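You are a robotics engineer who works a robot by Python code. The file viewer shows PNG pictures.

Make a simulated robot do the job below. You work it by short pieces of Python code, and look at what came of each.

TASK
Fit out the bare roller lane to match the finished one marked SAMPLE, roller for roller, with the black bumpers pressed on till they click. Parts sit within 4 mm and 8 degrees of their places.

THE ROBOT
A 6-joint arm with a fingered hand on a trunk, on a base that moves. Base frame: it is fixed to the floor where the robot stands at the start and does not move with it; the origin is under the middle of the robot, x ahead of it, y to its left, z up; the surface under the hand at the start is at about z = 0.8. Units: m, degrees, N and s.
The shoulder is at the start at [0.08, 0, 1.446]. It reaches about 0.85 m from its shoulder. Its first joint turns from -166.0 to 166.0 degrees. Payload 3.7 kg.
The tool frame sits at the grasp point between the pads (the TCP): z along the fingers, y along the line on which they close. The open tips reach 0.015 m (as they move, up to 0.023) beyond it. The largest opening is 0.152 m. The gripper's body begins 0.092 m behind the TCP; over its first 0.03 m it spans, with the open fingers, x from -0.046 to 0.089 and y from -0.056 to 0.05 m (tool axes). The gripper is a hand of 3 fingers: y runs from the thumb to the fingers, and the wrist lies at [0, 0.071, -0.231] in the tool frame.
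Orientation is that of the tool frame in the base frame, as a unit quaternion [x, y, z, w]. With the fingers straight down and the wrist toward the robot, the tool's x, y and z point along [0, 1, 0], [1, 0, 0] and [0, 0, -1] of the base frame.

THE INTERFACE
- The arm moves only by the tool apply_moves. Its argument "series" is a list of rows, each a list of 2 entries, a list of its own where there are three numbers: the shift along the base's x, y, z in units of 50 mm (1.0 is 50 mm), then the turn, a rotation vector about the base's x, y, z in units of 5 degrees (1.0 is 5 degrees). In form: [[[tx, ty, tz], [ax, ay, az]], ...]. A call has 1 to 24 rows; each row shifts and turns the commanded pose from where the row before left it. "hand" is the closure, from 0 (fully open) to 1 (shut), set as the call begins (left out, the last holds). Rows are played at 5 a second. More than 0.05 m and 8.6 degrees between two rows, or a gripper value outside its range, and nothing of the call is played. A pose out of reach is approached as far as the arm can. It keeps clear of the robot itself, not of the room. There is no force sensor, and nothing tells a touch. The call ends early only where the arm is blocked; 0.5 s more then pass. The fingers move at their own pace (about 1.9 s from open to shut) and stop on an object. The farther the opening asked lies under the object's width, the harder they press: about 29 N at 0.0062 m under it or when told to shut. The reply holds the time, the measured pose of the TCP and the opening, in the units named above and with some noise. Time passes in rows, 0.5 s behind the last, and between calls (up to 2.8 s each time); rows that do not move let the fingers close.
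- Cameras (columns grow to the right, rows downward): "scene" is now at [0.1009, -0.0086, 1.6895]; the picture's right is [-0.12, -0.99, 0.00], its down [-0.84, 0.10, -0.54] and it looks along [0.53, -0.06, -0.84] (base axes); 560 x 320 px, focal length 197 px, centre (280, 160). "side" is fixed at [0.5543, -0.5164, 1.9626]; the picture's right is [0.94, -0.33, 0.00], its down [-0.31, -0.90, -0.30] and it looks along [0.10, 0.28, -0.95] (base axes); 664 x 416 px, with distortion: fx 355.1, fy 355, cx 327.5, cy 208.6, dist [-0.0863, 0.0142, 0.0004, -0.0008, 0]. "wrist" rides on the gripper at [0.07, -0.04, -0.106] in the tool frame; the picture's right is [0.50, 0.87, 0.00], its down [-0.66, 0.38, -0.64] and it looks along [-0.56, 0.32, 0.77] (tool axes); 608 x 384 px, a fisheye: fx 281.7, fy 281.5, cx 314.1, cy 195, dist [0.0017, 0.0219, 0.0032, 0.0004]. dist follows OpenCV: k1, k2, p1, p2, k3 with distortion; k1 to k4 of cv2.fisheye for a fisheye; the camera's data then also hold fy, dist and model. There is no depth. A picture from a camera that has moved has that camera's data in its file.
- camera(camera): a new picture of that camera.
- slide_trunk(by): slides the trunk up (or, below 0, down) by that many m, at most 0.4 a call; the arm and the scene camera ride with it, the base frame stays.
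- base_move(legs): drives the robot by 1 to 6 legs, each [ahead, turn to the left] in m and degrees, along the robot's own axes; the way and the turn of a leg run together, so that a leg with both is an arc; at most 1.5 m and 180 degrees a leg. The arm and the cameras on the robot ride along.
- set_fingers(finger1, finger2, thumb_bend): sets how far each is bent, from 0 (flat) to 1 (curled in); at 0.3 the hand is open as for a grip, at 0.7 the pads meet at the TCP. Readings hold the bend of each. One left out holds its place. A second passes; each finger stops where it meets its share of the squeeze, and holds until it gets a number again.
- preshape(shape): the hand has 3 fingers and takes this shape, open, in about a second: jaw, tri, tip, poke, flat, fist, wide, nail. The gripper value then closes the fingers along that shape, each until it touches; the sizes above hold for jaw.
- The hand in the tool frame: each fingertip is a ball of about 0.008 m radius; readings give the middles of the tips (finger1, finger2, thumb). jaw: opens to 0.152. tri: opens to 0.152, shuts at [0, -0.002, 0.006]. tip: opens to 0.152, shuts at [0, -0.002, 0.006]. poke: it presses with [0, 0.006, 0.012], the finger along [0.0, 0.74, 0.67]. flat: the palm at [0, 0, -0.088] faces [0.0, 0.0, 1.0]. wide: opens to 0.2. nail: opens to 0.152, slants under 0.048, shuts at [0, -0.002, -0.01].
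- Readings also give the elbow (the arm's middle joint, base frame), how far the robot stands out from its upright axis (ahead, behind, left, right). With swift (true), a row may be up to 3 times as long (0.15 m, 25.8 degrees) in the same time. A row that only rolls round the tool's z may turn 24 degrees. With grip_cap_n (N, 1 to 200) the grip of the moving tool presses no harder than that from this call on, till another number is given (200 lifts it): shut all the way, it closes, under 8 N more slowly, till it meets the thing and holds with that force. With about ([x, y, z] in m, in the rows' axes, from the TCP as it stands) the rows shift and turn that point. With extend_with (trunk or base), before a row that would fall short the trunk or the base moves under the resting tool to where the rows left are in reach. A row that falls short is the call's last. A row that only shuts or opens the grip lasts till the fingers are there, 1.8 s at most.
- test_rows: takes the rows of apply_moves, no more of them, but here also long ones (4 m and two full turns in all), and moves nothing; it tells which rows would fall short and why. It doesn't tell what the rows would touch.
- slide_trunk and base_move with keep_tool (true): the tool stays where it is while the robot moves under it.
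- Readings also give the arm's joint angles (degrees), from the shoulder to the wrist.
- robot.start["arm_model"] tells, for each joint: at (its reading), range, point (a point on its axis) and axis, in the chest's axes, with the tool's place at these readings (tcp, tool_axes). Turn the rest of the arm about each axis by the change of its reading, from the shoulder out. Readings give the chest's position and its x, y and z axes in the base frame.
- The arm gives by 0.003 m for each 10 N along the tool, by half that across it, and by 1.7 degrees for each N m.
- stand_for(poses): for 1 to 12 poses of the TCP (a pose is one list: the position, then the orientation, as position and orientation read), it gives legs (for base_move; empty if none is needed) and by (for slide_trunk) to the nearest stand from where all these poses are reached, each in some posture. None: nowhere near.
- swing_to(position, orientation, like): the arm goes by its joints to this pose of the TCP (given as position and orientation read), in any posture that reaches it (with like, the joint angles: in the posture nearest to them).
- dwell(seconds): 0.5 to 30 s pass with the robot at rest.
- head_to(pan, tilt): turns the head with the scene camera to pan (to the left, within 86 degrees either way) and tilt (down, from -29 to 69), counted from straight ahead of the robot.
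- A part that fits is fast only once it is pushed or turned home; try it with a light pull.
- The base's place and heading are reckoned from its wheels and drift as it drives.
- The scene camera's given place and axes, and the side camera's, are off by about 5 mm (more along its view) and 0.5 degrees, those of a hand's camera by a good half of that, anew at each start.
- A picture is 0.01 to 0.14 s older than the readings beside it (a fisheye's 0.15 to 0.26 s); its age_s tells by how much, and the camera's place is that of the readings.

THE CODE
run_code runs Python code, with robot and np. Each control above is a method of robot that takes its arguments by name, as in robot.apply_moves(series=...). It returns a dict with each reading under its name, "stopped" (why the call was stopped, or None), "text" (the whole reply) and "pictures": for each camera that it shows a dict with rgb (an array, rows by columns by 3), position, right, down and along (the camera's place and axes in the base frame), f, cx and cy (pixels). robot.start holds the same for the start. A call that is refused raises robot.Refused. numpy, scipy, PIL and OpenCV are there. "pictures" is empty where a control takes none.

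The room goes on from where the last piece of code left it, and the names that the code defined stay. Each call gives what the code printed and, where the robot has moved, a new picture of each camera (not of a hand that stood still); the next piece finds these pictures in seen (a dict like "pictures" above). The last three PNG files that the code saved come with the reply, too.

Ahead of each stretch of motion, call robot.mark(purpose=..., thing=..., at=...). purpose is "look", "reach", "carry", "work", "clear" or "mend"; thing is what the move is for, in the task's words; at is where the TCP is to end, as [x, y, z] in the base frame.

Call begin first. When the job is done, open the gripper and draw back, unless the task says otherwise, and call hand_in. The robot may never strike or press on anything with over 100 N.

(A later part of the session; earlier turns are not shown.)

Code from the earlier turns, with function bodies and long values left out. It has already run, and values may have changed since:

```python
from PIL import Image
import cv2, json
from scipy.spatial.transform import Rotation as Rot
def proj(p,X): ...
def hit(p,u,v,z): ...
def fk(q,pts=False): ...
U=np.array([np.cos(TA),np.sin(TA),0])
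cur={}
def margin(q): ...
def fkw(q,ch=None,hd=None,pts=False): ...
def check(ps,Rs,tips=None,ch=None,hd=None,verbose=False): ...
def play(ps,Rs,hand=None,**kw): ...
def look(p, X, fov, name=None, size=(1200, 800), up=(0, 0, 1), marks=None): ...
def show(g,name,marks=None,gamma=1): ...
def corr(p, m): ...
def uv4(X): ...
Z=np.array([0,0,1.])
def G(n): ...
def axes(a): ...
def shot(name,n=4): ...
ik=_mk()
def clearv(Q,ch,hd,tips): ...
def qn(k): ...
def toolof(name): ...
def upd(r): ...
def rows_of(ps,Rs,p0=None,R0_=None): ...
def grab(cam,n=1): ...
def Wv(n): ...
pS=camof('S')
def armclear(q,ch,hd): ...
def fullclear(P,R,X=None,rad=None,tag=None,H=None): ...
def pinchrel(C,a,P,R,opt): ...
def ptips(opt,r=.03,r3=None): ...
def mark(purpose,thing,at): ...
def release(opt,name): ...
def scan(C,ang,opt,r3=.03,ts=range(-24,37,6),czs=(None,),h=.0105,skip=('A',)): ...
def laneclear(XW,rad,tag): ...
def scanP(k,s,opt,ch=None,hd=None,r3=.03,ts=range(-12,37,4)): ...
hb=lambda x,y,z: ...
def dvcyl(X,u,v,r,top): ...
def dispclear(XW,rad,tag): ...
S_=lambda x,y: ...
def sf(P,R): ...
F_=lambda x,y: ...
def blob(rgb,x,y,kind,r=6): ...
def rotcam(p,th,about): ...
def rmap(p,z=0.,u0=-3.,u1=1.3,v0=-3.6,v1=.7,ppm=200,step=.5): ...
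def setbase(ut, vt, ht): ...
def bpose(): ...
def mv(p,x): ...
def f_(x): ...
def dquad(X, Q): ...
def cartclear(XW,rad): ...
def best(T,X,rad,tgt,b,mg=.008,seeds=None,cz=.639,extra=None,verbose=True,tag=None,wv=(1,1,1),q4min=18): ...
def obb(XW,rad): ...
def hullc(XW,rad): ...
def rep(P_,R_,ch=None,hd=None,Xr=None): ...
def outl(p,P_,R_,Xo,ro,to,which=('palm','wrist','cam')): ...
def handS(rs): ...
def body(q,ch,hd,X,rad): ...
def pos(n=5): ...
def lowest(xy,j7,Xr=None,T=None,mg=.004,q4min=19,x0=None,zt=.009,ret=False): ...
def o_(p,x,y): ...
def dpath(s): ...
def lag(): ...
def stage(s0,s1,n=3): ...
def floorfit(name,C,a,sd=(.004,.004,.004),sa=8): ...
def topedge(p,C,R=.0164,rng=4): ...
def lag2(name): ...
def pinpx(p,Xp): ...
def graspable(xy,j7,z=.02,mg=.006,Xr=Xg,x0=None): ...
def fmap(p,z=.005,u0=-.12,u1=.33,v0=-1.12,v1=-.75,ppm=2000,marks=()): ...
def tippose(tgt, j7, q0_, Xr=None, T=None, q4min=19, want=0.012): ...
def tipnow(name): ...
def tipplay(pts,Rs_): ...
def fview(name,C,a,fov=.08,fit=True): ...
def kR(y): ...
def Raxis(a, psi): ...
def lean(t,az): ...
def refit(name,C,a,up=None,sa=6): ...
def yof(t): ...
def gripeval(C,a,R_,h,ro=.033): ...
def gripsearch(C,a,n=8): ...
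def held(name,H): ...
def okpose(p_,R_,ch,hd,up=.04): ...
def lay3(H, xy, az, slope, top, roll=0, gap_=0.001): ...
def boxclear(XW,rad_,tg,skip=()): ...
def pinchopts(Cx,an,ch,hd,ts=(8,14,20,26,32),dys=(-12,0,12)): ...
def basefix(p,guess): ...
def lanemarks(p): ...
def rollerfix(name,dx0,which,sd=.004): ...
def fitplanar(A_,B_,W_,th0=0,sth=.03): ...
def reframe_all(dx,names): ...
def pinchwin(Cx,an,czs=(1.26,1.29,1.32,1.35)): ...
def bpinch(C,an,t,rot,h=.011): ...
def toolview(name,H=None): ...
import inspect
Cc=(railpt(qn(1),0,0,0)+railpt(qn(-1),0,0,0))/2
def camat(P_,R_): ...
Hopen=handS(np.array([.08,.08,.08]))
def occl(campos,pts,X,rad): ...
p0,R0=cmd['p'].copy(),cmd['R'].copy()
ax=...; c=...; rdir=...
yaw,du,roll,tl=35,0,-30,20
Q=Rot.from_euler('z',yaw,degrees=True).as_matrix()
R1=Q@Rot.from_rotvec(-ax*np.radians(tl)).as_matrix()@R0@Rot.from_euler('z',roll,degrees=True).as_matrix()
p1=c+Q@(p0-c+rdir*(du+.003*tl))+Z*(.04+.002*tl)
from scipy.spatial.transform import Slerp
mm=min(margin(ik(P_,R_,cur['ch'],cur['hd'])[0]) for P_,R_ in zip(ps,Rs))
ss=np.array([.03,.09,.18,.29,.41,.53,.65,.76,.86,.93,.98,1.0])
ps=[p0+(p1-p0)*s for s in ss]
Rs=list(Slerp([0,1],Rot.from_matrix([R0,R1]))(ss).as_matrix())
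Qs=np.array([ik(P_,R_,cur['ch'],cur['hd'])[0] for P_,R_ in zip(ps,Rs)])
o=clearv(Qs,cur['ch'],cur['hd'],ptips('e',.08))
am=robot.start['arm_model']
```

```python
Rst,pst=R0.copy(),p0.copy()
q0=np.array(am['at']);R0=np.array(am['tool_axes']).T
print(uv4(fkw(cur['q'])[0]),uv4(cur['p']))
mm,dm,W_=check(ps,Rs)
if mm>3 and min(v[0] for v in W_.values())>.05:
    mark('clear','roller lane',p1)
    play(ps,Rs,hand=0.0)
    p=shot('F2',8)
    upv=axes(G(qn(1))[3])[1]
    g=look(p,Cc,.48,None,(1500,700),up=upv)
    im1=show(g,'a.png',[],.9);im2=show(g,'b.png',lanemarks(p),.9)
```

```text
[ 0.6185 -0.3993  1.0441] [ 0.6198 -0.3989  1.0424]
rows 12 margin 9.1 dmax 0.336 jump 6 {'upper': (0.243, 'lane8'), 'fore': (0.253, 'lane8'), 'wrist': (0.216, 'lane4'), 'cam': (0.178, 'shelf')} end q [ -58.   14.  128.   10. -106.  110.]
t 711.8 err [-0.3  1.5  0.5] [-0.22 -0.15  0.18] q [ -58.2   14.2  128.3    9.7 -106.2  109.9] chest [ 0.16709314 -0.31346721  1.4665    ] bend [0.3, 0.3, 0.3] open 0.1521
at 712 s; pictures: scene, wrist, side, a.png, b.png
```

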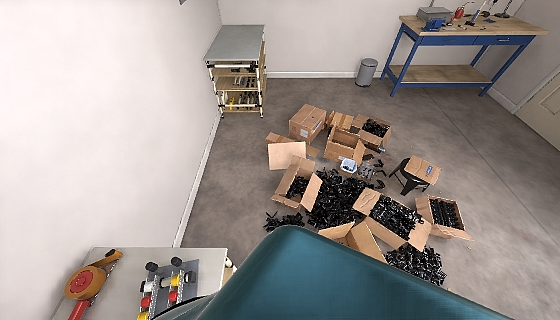

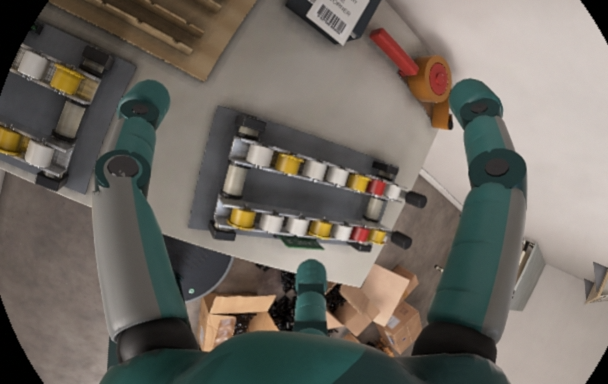

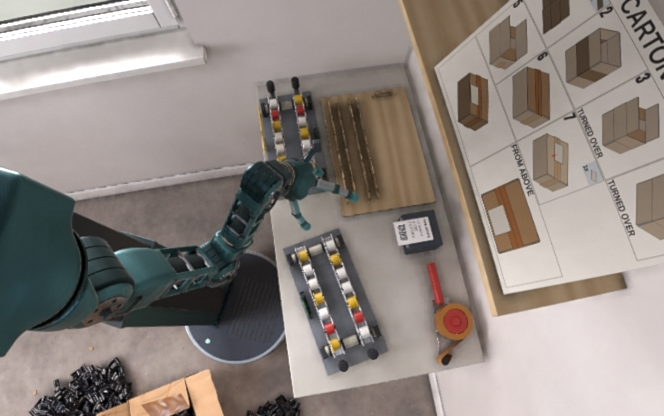

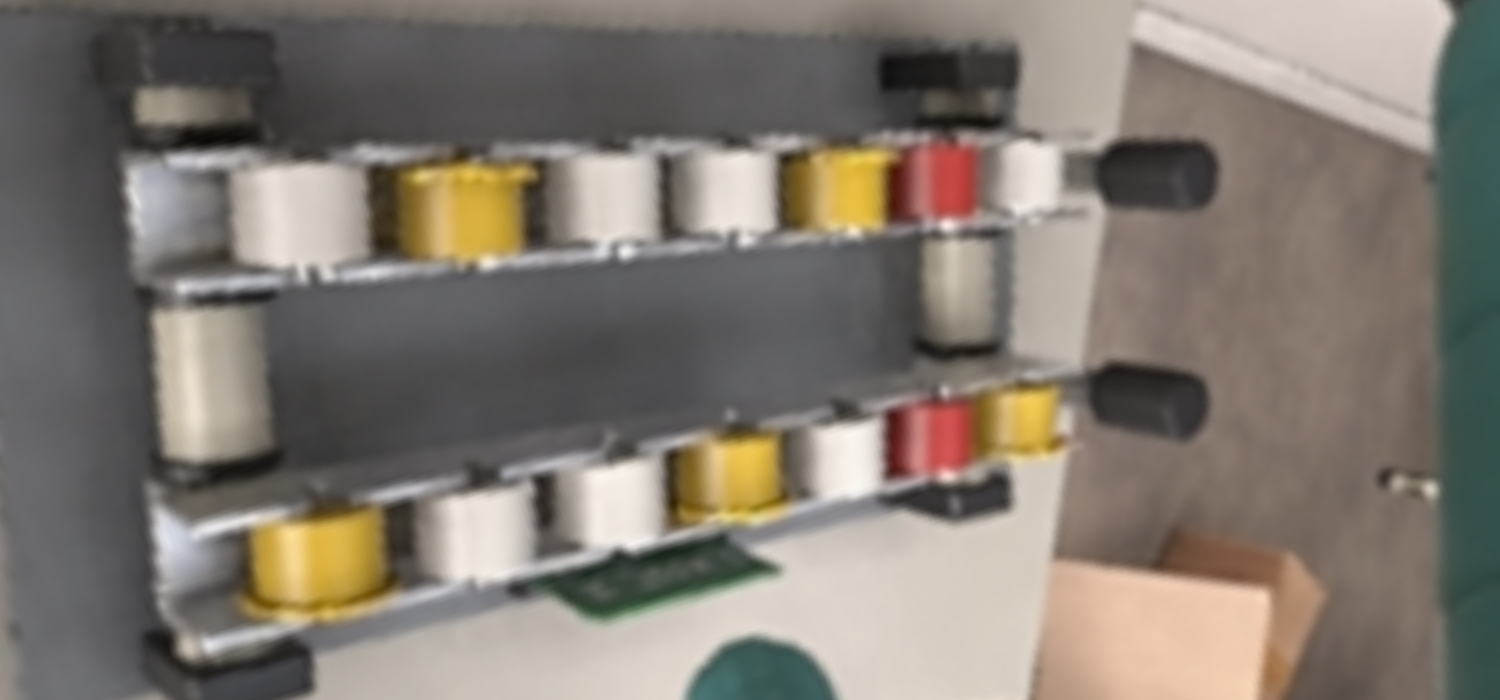

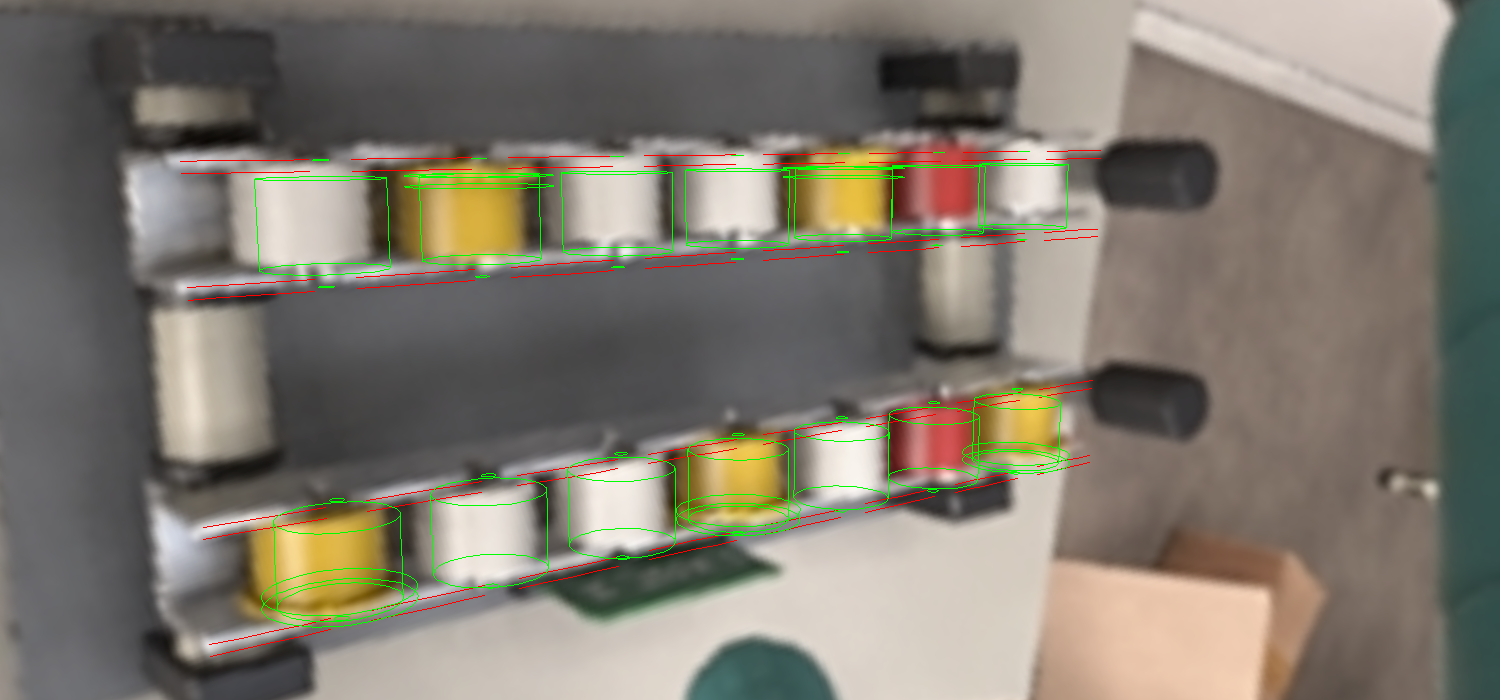

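```python
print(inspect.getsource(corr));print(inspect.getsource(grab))
ps_={**pS,'rgb':grab('side',10)['rgb']}
g=look(ps_,Cc,.48,None,(1500,620),up=upv)
a_=show(g,None,[],.9);b_=show(g,None,lanemarks(ps_),.9)
Image.fromarray(np.vstack([np.array(a_),np.array(b_)])).save('a.png')
p=shot('F3',4);print(p['position'],Wv('F2')['position'],cur['p'],toolof('F3')[0])
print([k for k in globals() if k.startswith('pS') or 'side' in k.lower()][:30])
```

```text
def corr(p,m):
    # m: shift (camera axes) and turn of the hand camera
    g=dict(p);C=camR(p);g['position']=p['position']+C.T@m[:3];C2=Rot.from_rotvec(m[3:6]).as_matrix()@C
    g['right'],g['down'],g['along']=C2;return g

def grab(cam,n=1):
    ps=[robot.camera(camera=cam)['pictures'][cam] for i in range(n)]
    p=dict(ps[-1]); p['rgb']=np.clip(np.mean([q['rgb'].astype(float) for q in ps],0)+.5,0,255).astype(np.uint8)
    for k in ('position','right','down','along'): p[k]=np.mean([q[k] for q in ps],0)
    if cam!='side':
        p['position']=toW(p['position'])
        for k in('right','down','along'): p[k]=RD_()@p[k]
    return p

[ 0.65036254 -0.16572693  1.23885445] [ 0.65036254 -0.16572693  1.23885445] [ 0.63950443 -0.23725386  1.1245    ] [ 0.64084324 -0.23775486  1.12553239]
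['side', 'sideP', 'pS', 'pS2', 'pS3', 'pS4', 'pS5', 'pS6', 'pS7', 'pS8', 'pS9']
at 712 s; pictures: a.png
```

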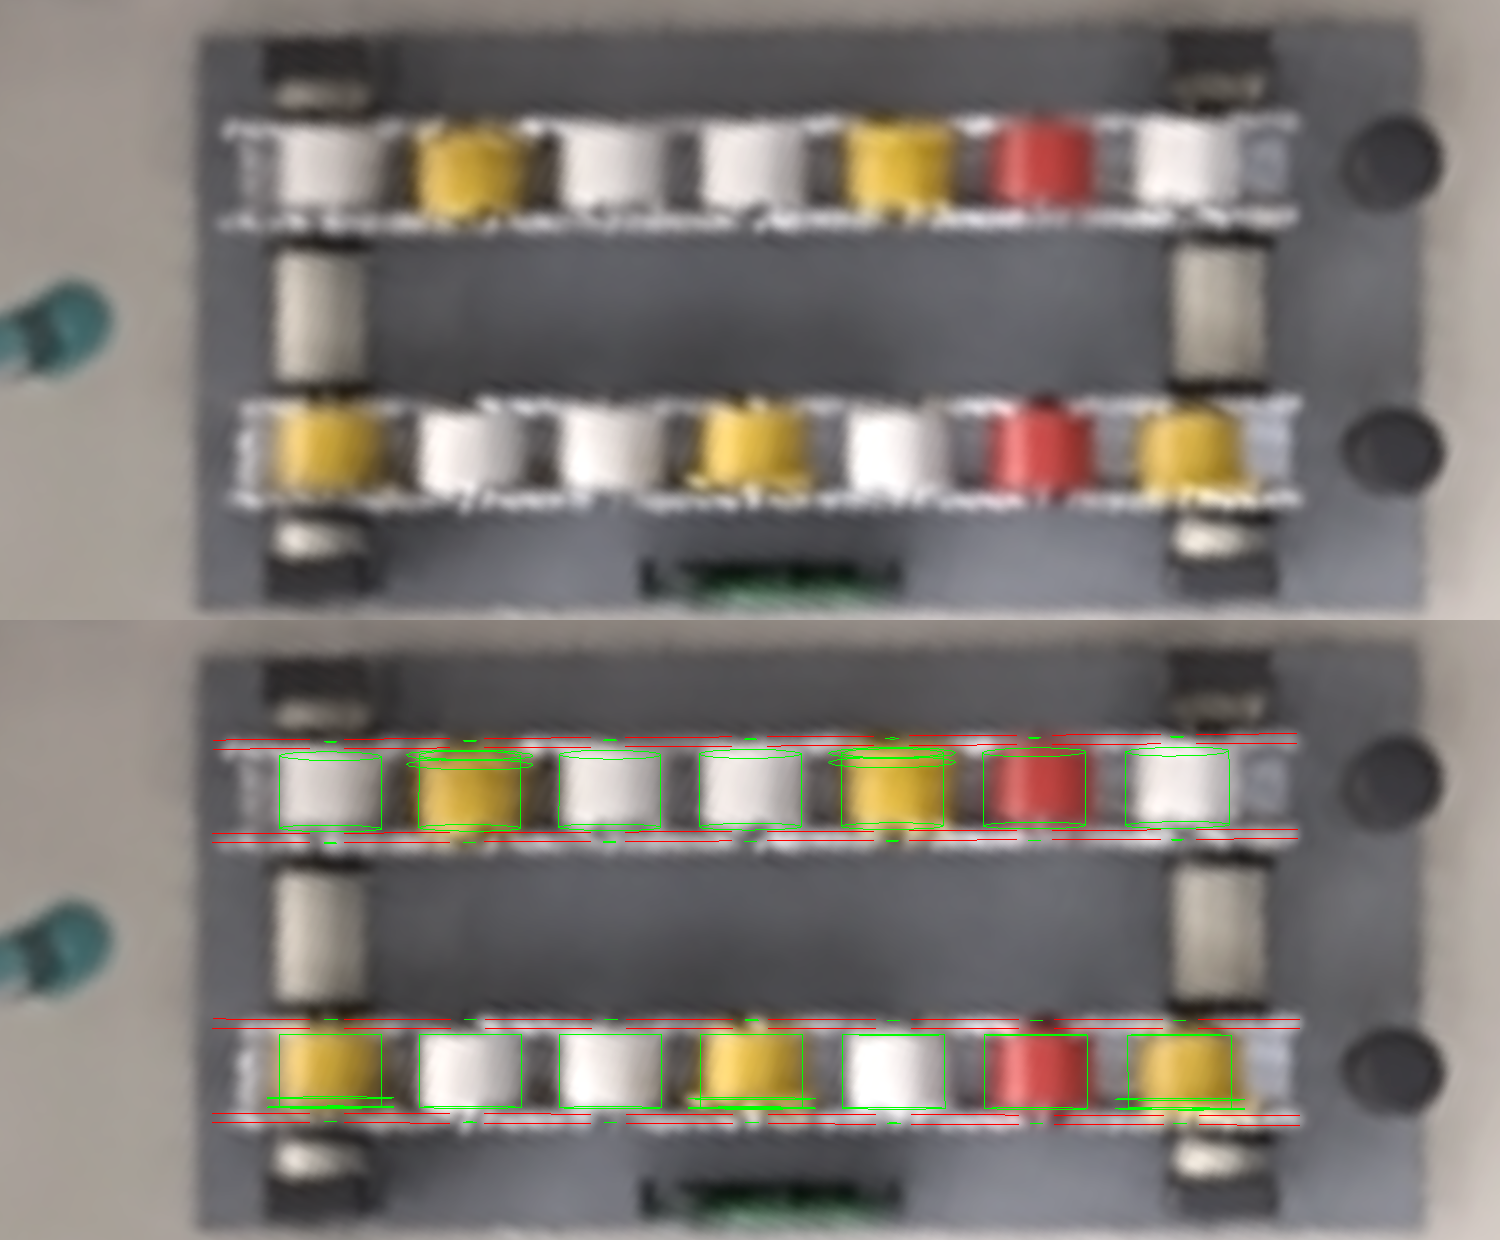

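```python
upd(robot.dwell(seconds=.5))
p=shot('F4',8)
g=look(p,Cc,.48,None,(1500,700),up=upv)
a_=show(g,None,[],.9);b_=show(g,None,lanemarks(p),.9)
Image.fromarray(np.vstack([np.array(a_),np.array(b_)])).save('a.png')
# rectified top views at roller height: sample (start picture) and the new lane
def ortho(p,C,A,N,z,w=.46,h=.24,s=3000):
    xs,ys=np.meshgrid((np.arange(int(w*s))/s-w/2),-(np.arange(int(h*s))/s-h/2));X=C*[1,1,0]+Z*z+xs[...,None]*A+ys[...,None]*N
    w_=proj(p,X).astype(np.float32);return cv2.remap(p['rgb'],w_[...,0],w_[...,1],cv2.INTER_CUBIC)
N_=upv*np.sign(upv@U);N_[2]=0;A_=np.cross(N_,Z)
pS0={**pS,'rgb':robot.start['pictures']['side']['rgb']}
Cs=(hit(pS0,(284.5,137),.876) if False else None)
```

```text
at 712 s; pictures: scene, wrist, side, a.png
```

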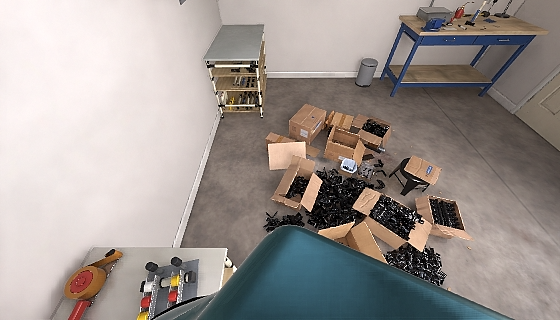

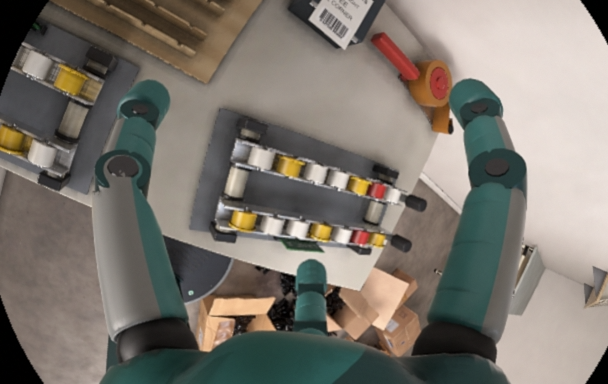

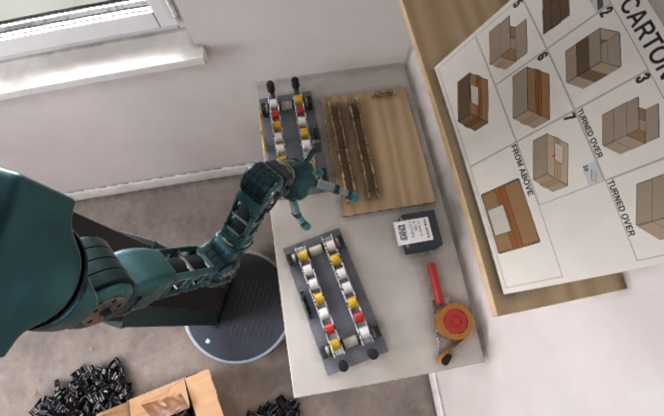

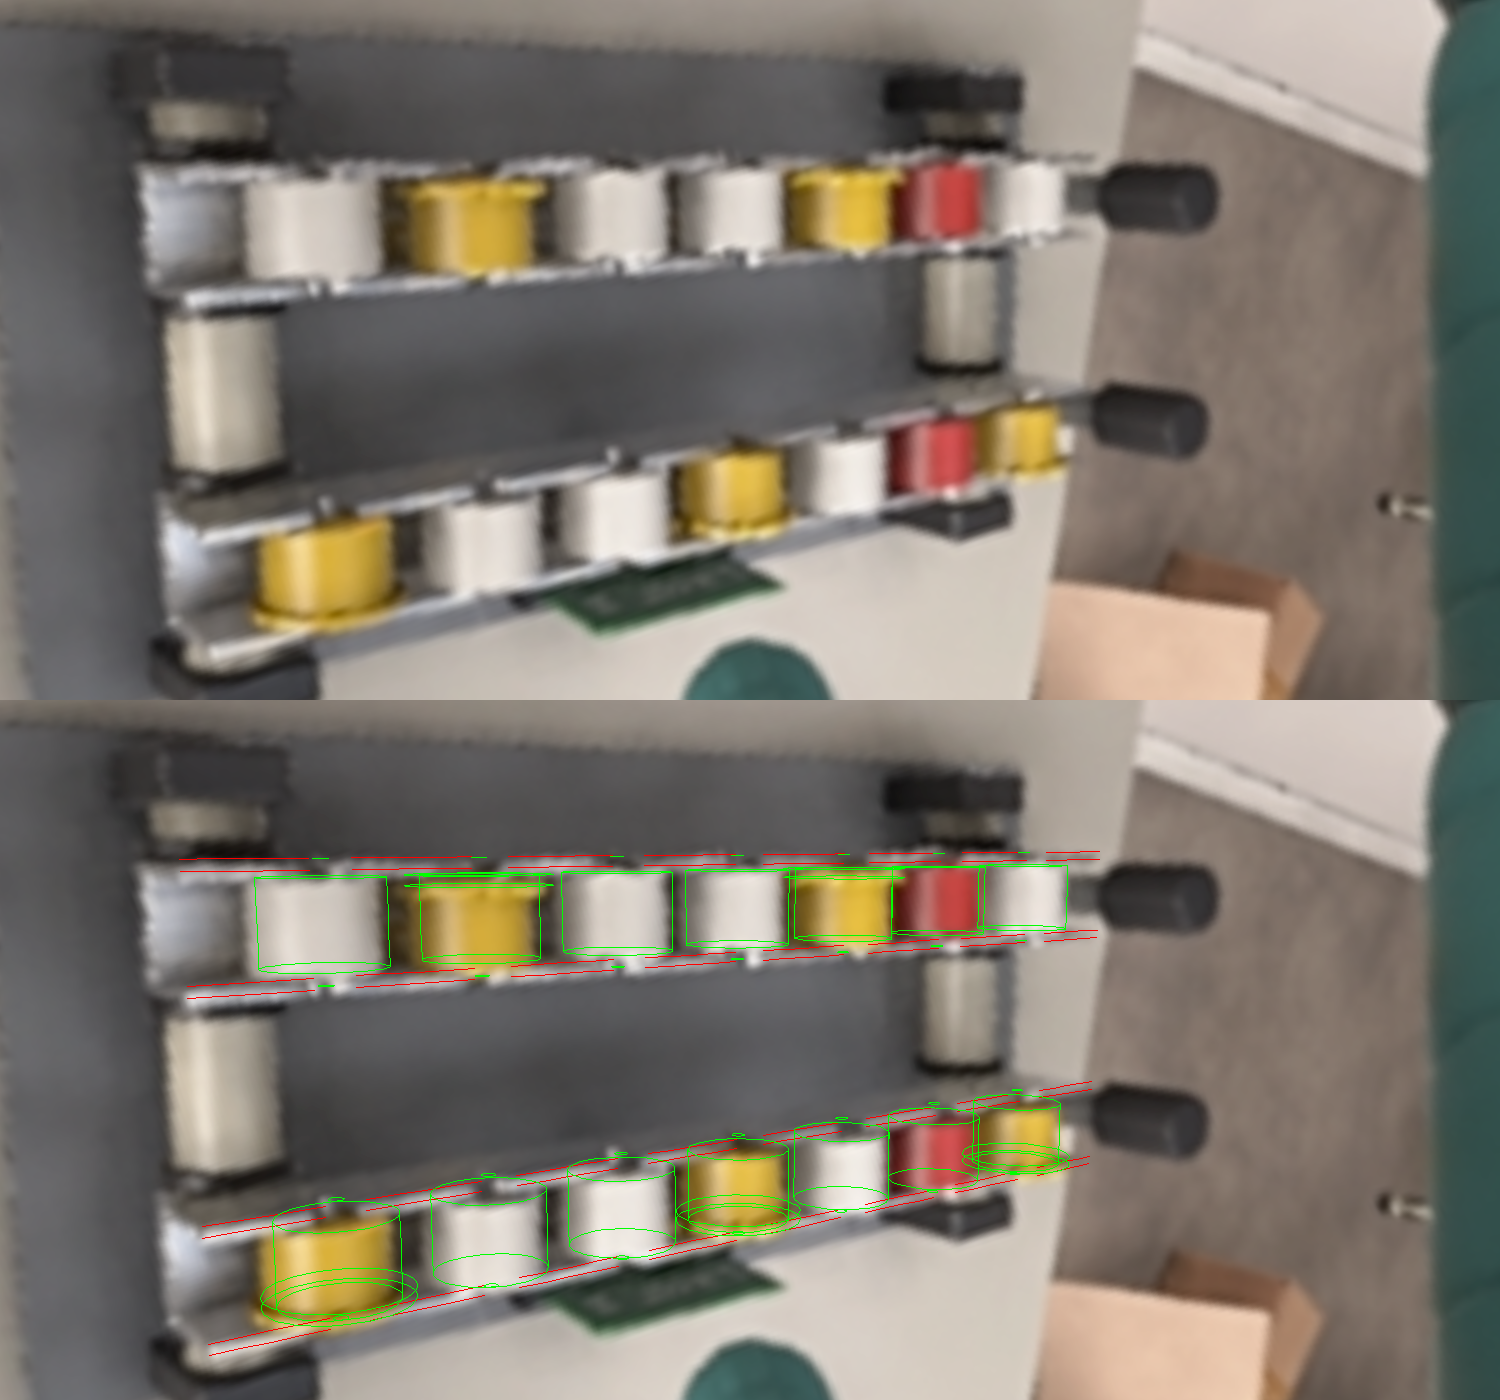

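```python
ps_={**pS,'rgb':grab('side',10)['rgb']}
r1,r2=hit(pS0,275.5,115,.885),hit(pS0,301.5,112,.885)
y1,y2=hit(pS0,283,169,.885),hit(pS0,311,177,.885)
Ns=(r1-r2)*[1,1,0];Ns/=np.linalg.norm(Ns);As=np.cross(Ns,Z)
Cs=(r1+r2)/2-As*.085
o1=ortho(pS0,Cs,As,Ns,.882);o2=ortho(ps_,Cc,A_,N_,.882)
Image.fromarray(np.vstack([o1,o2])).save('a.png')
Image.fromarray(np.vstack([pS0['rgb'],ps_['rgb']])).resize((996,1248),Image.LANCZOS).save('b.png')
g=look(p,uvpt if False else hit(p,60,110,.876),.22,None,(800,700),up=upv);show(g,'c.png',[],.9)
```

```text
at 712 s; pictures: a.png, b.png, c.png
```

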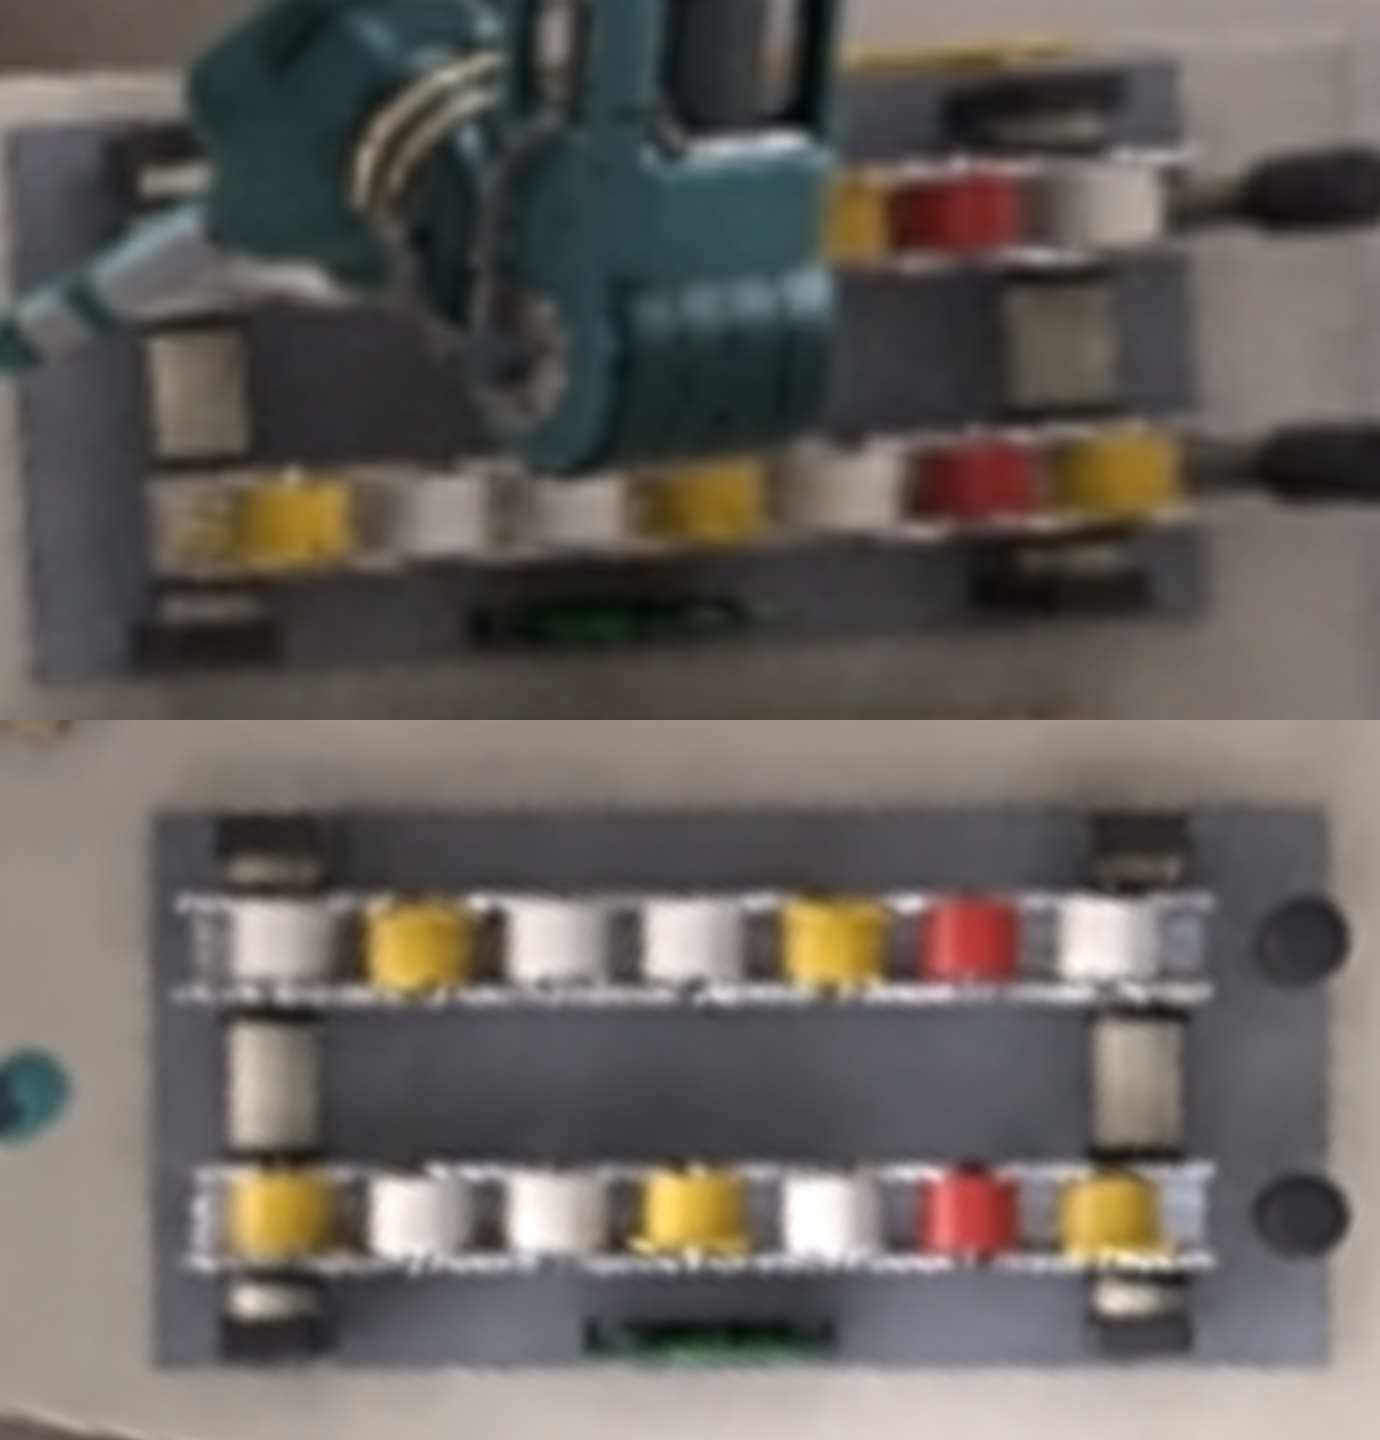

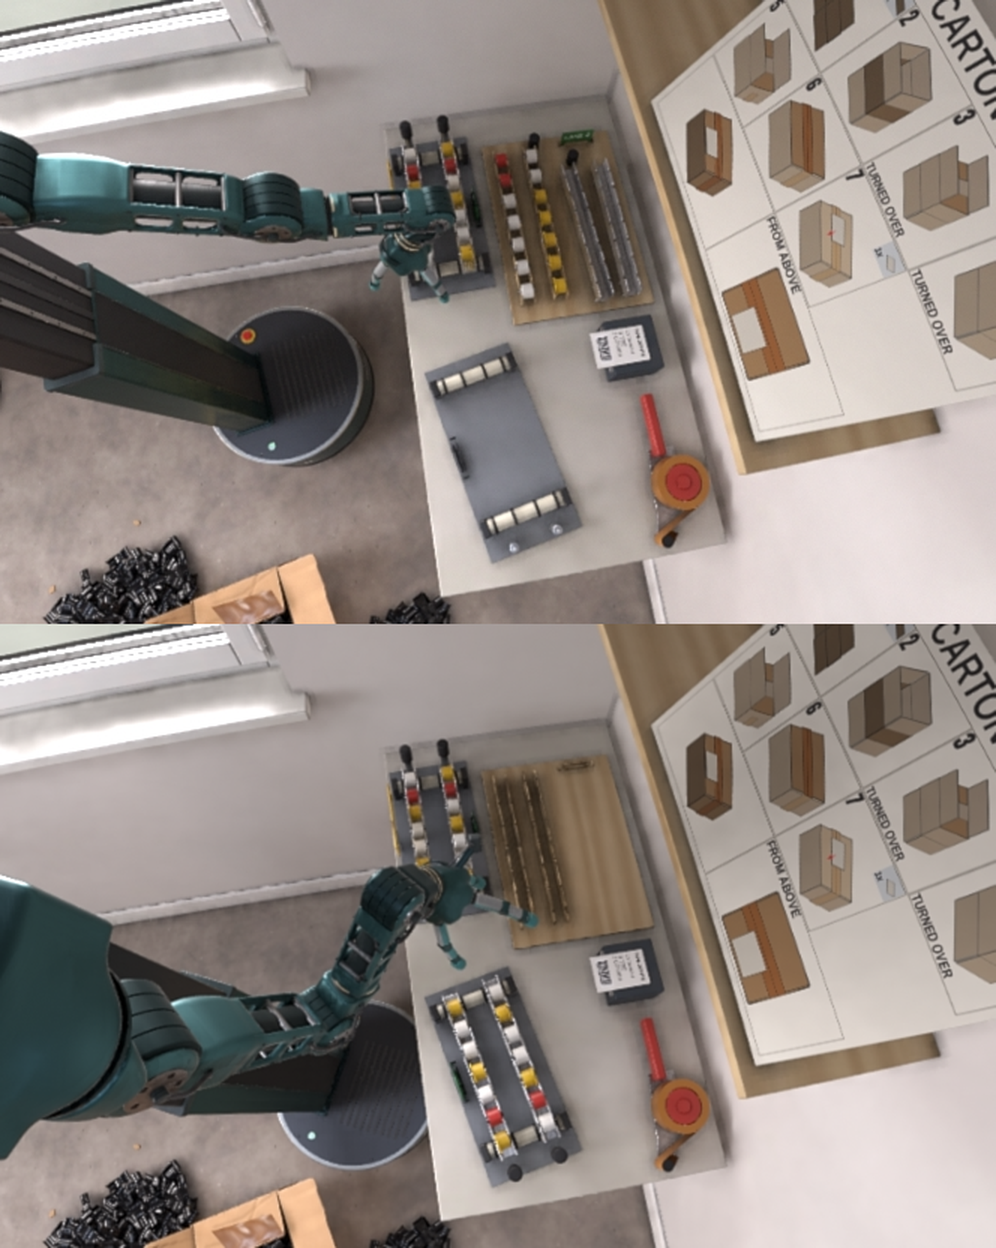

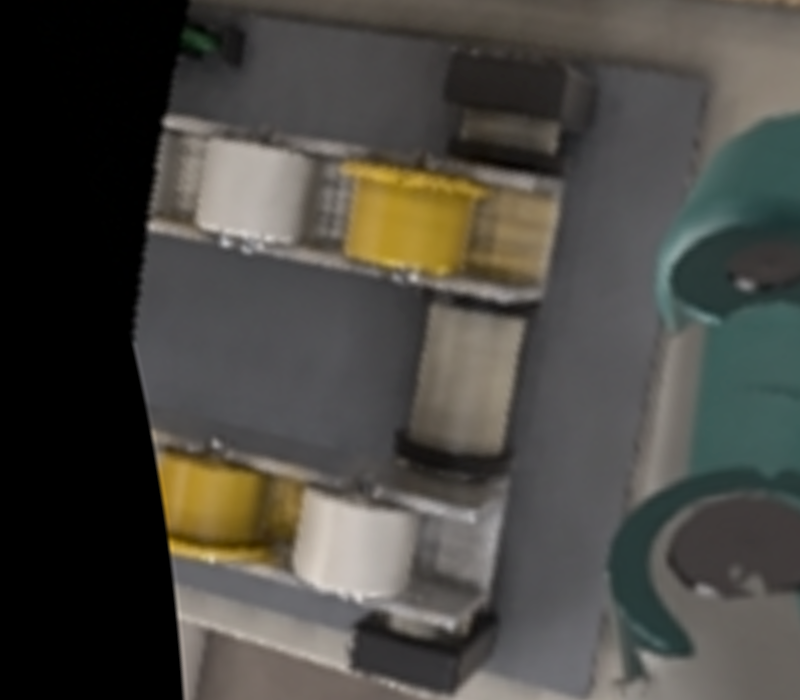

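Request:
hand_in()

```text
Handed in.
```

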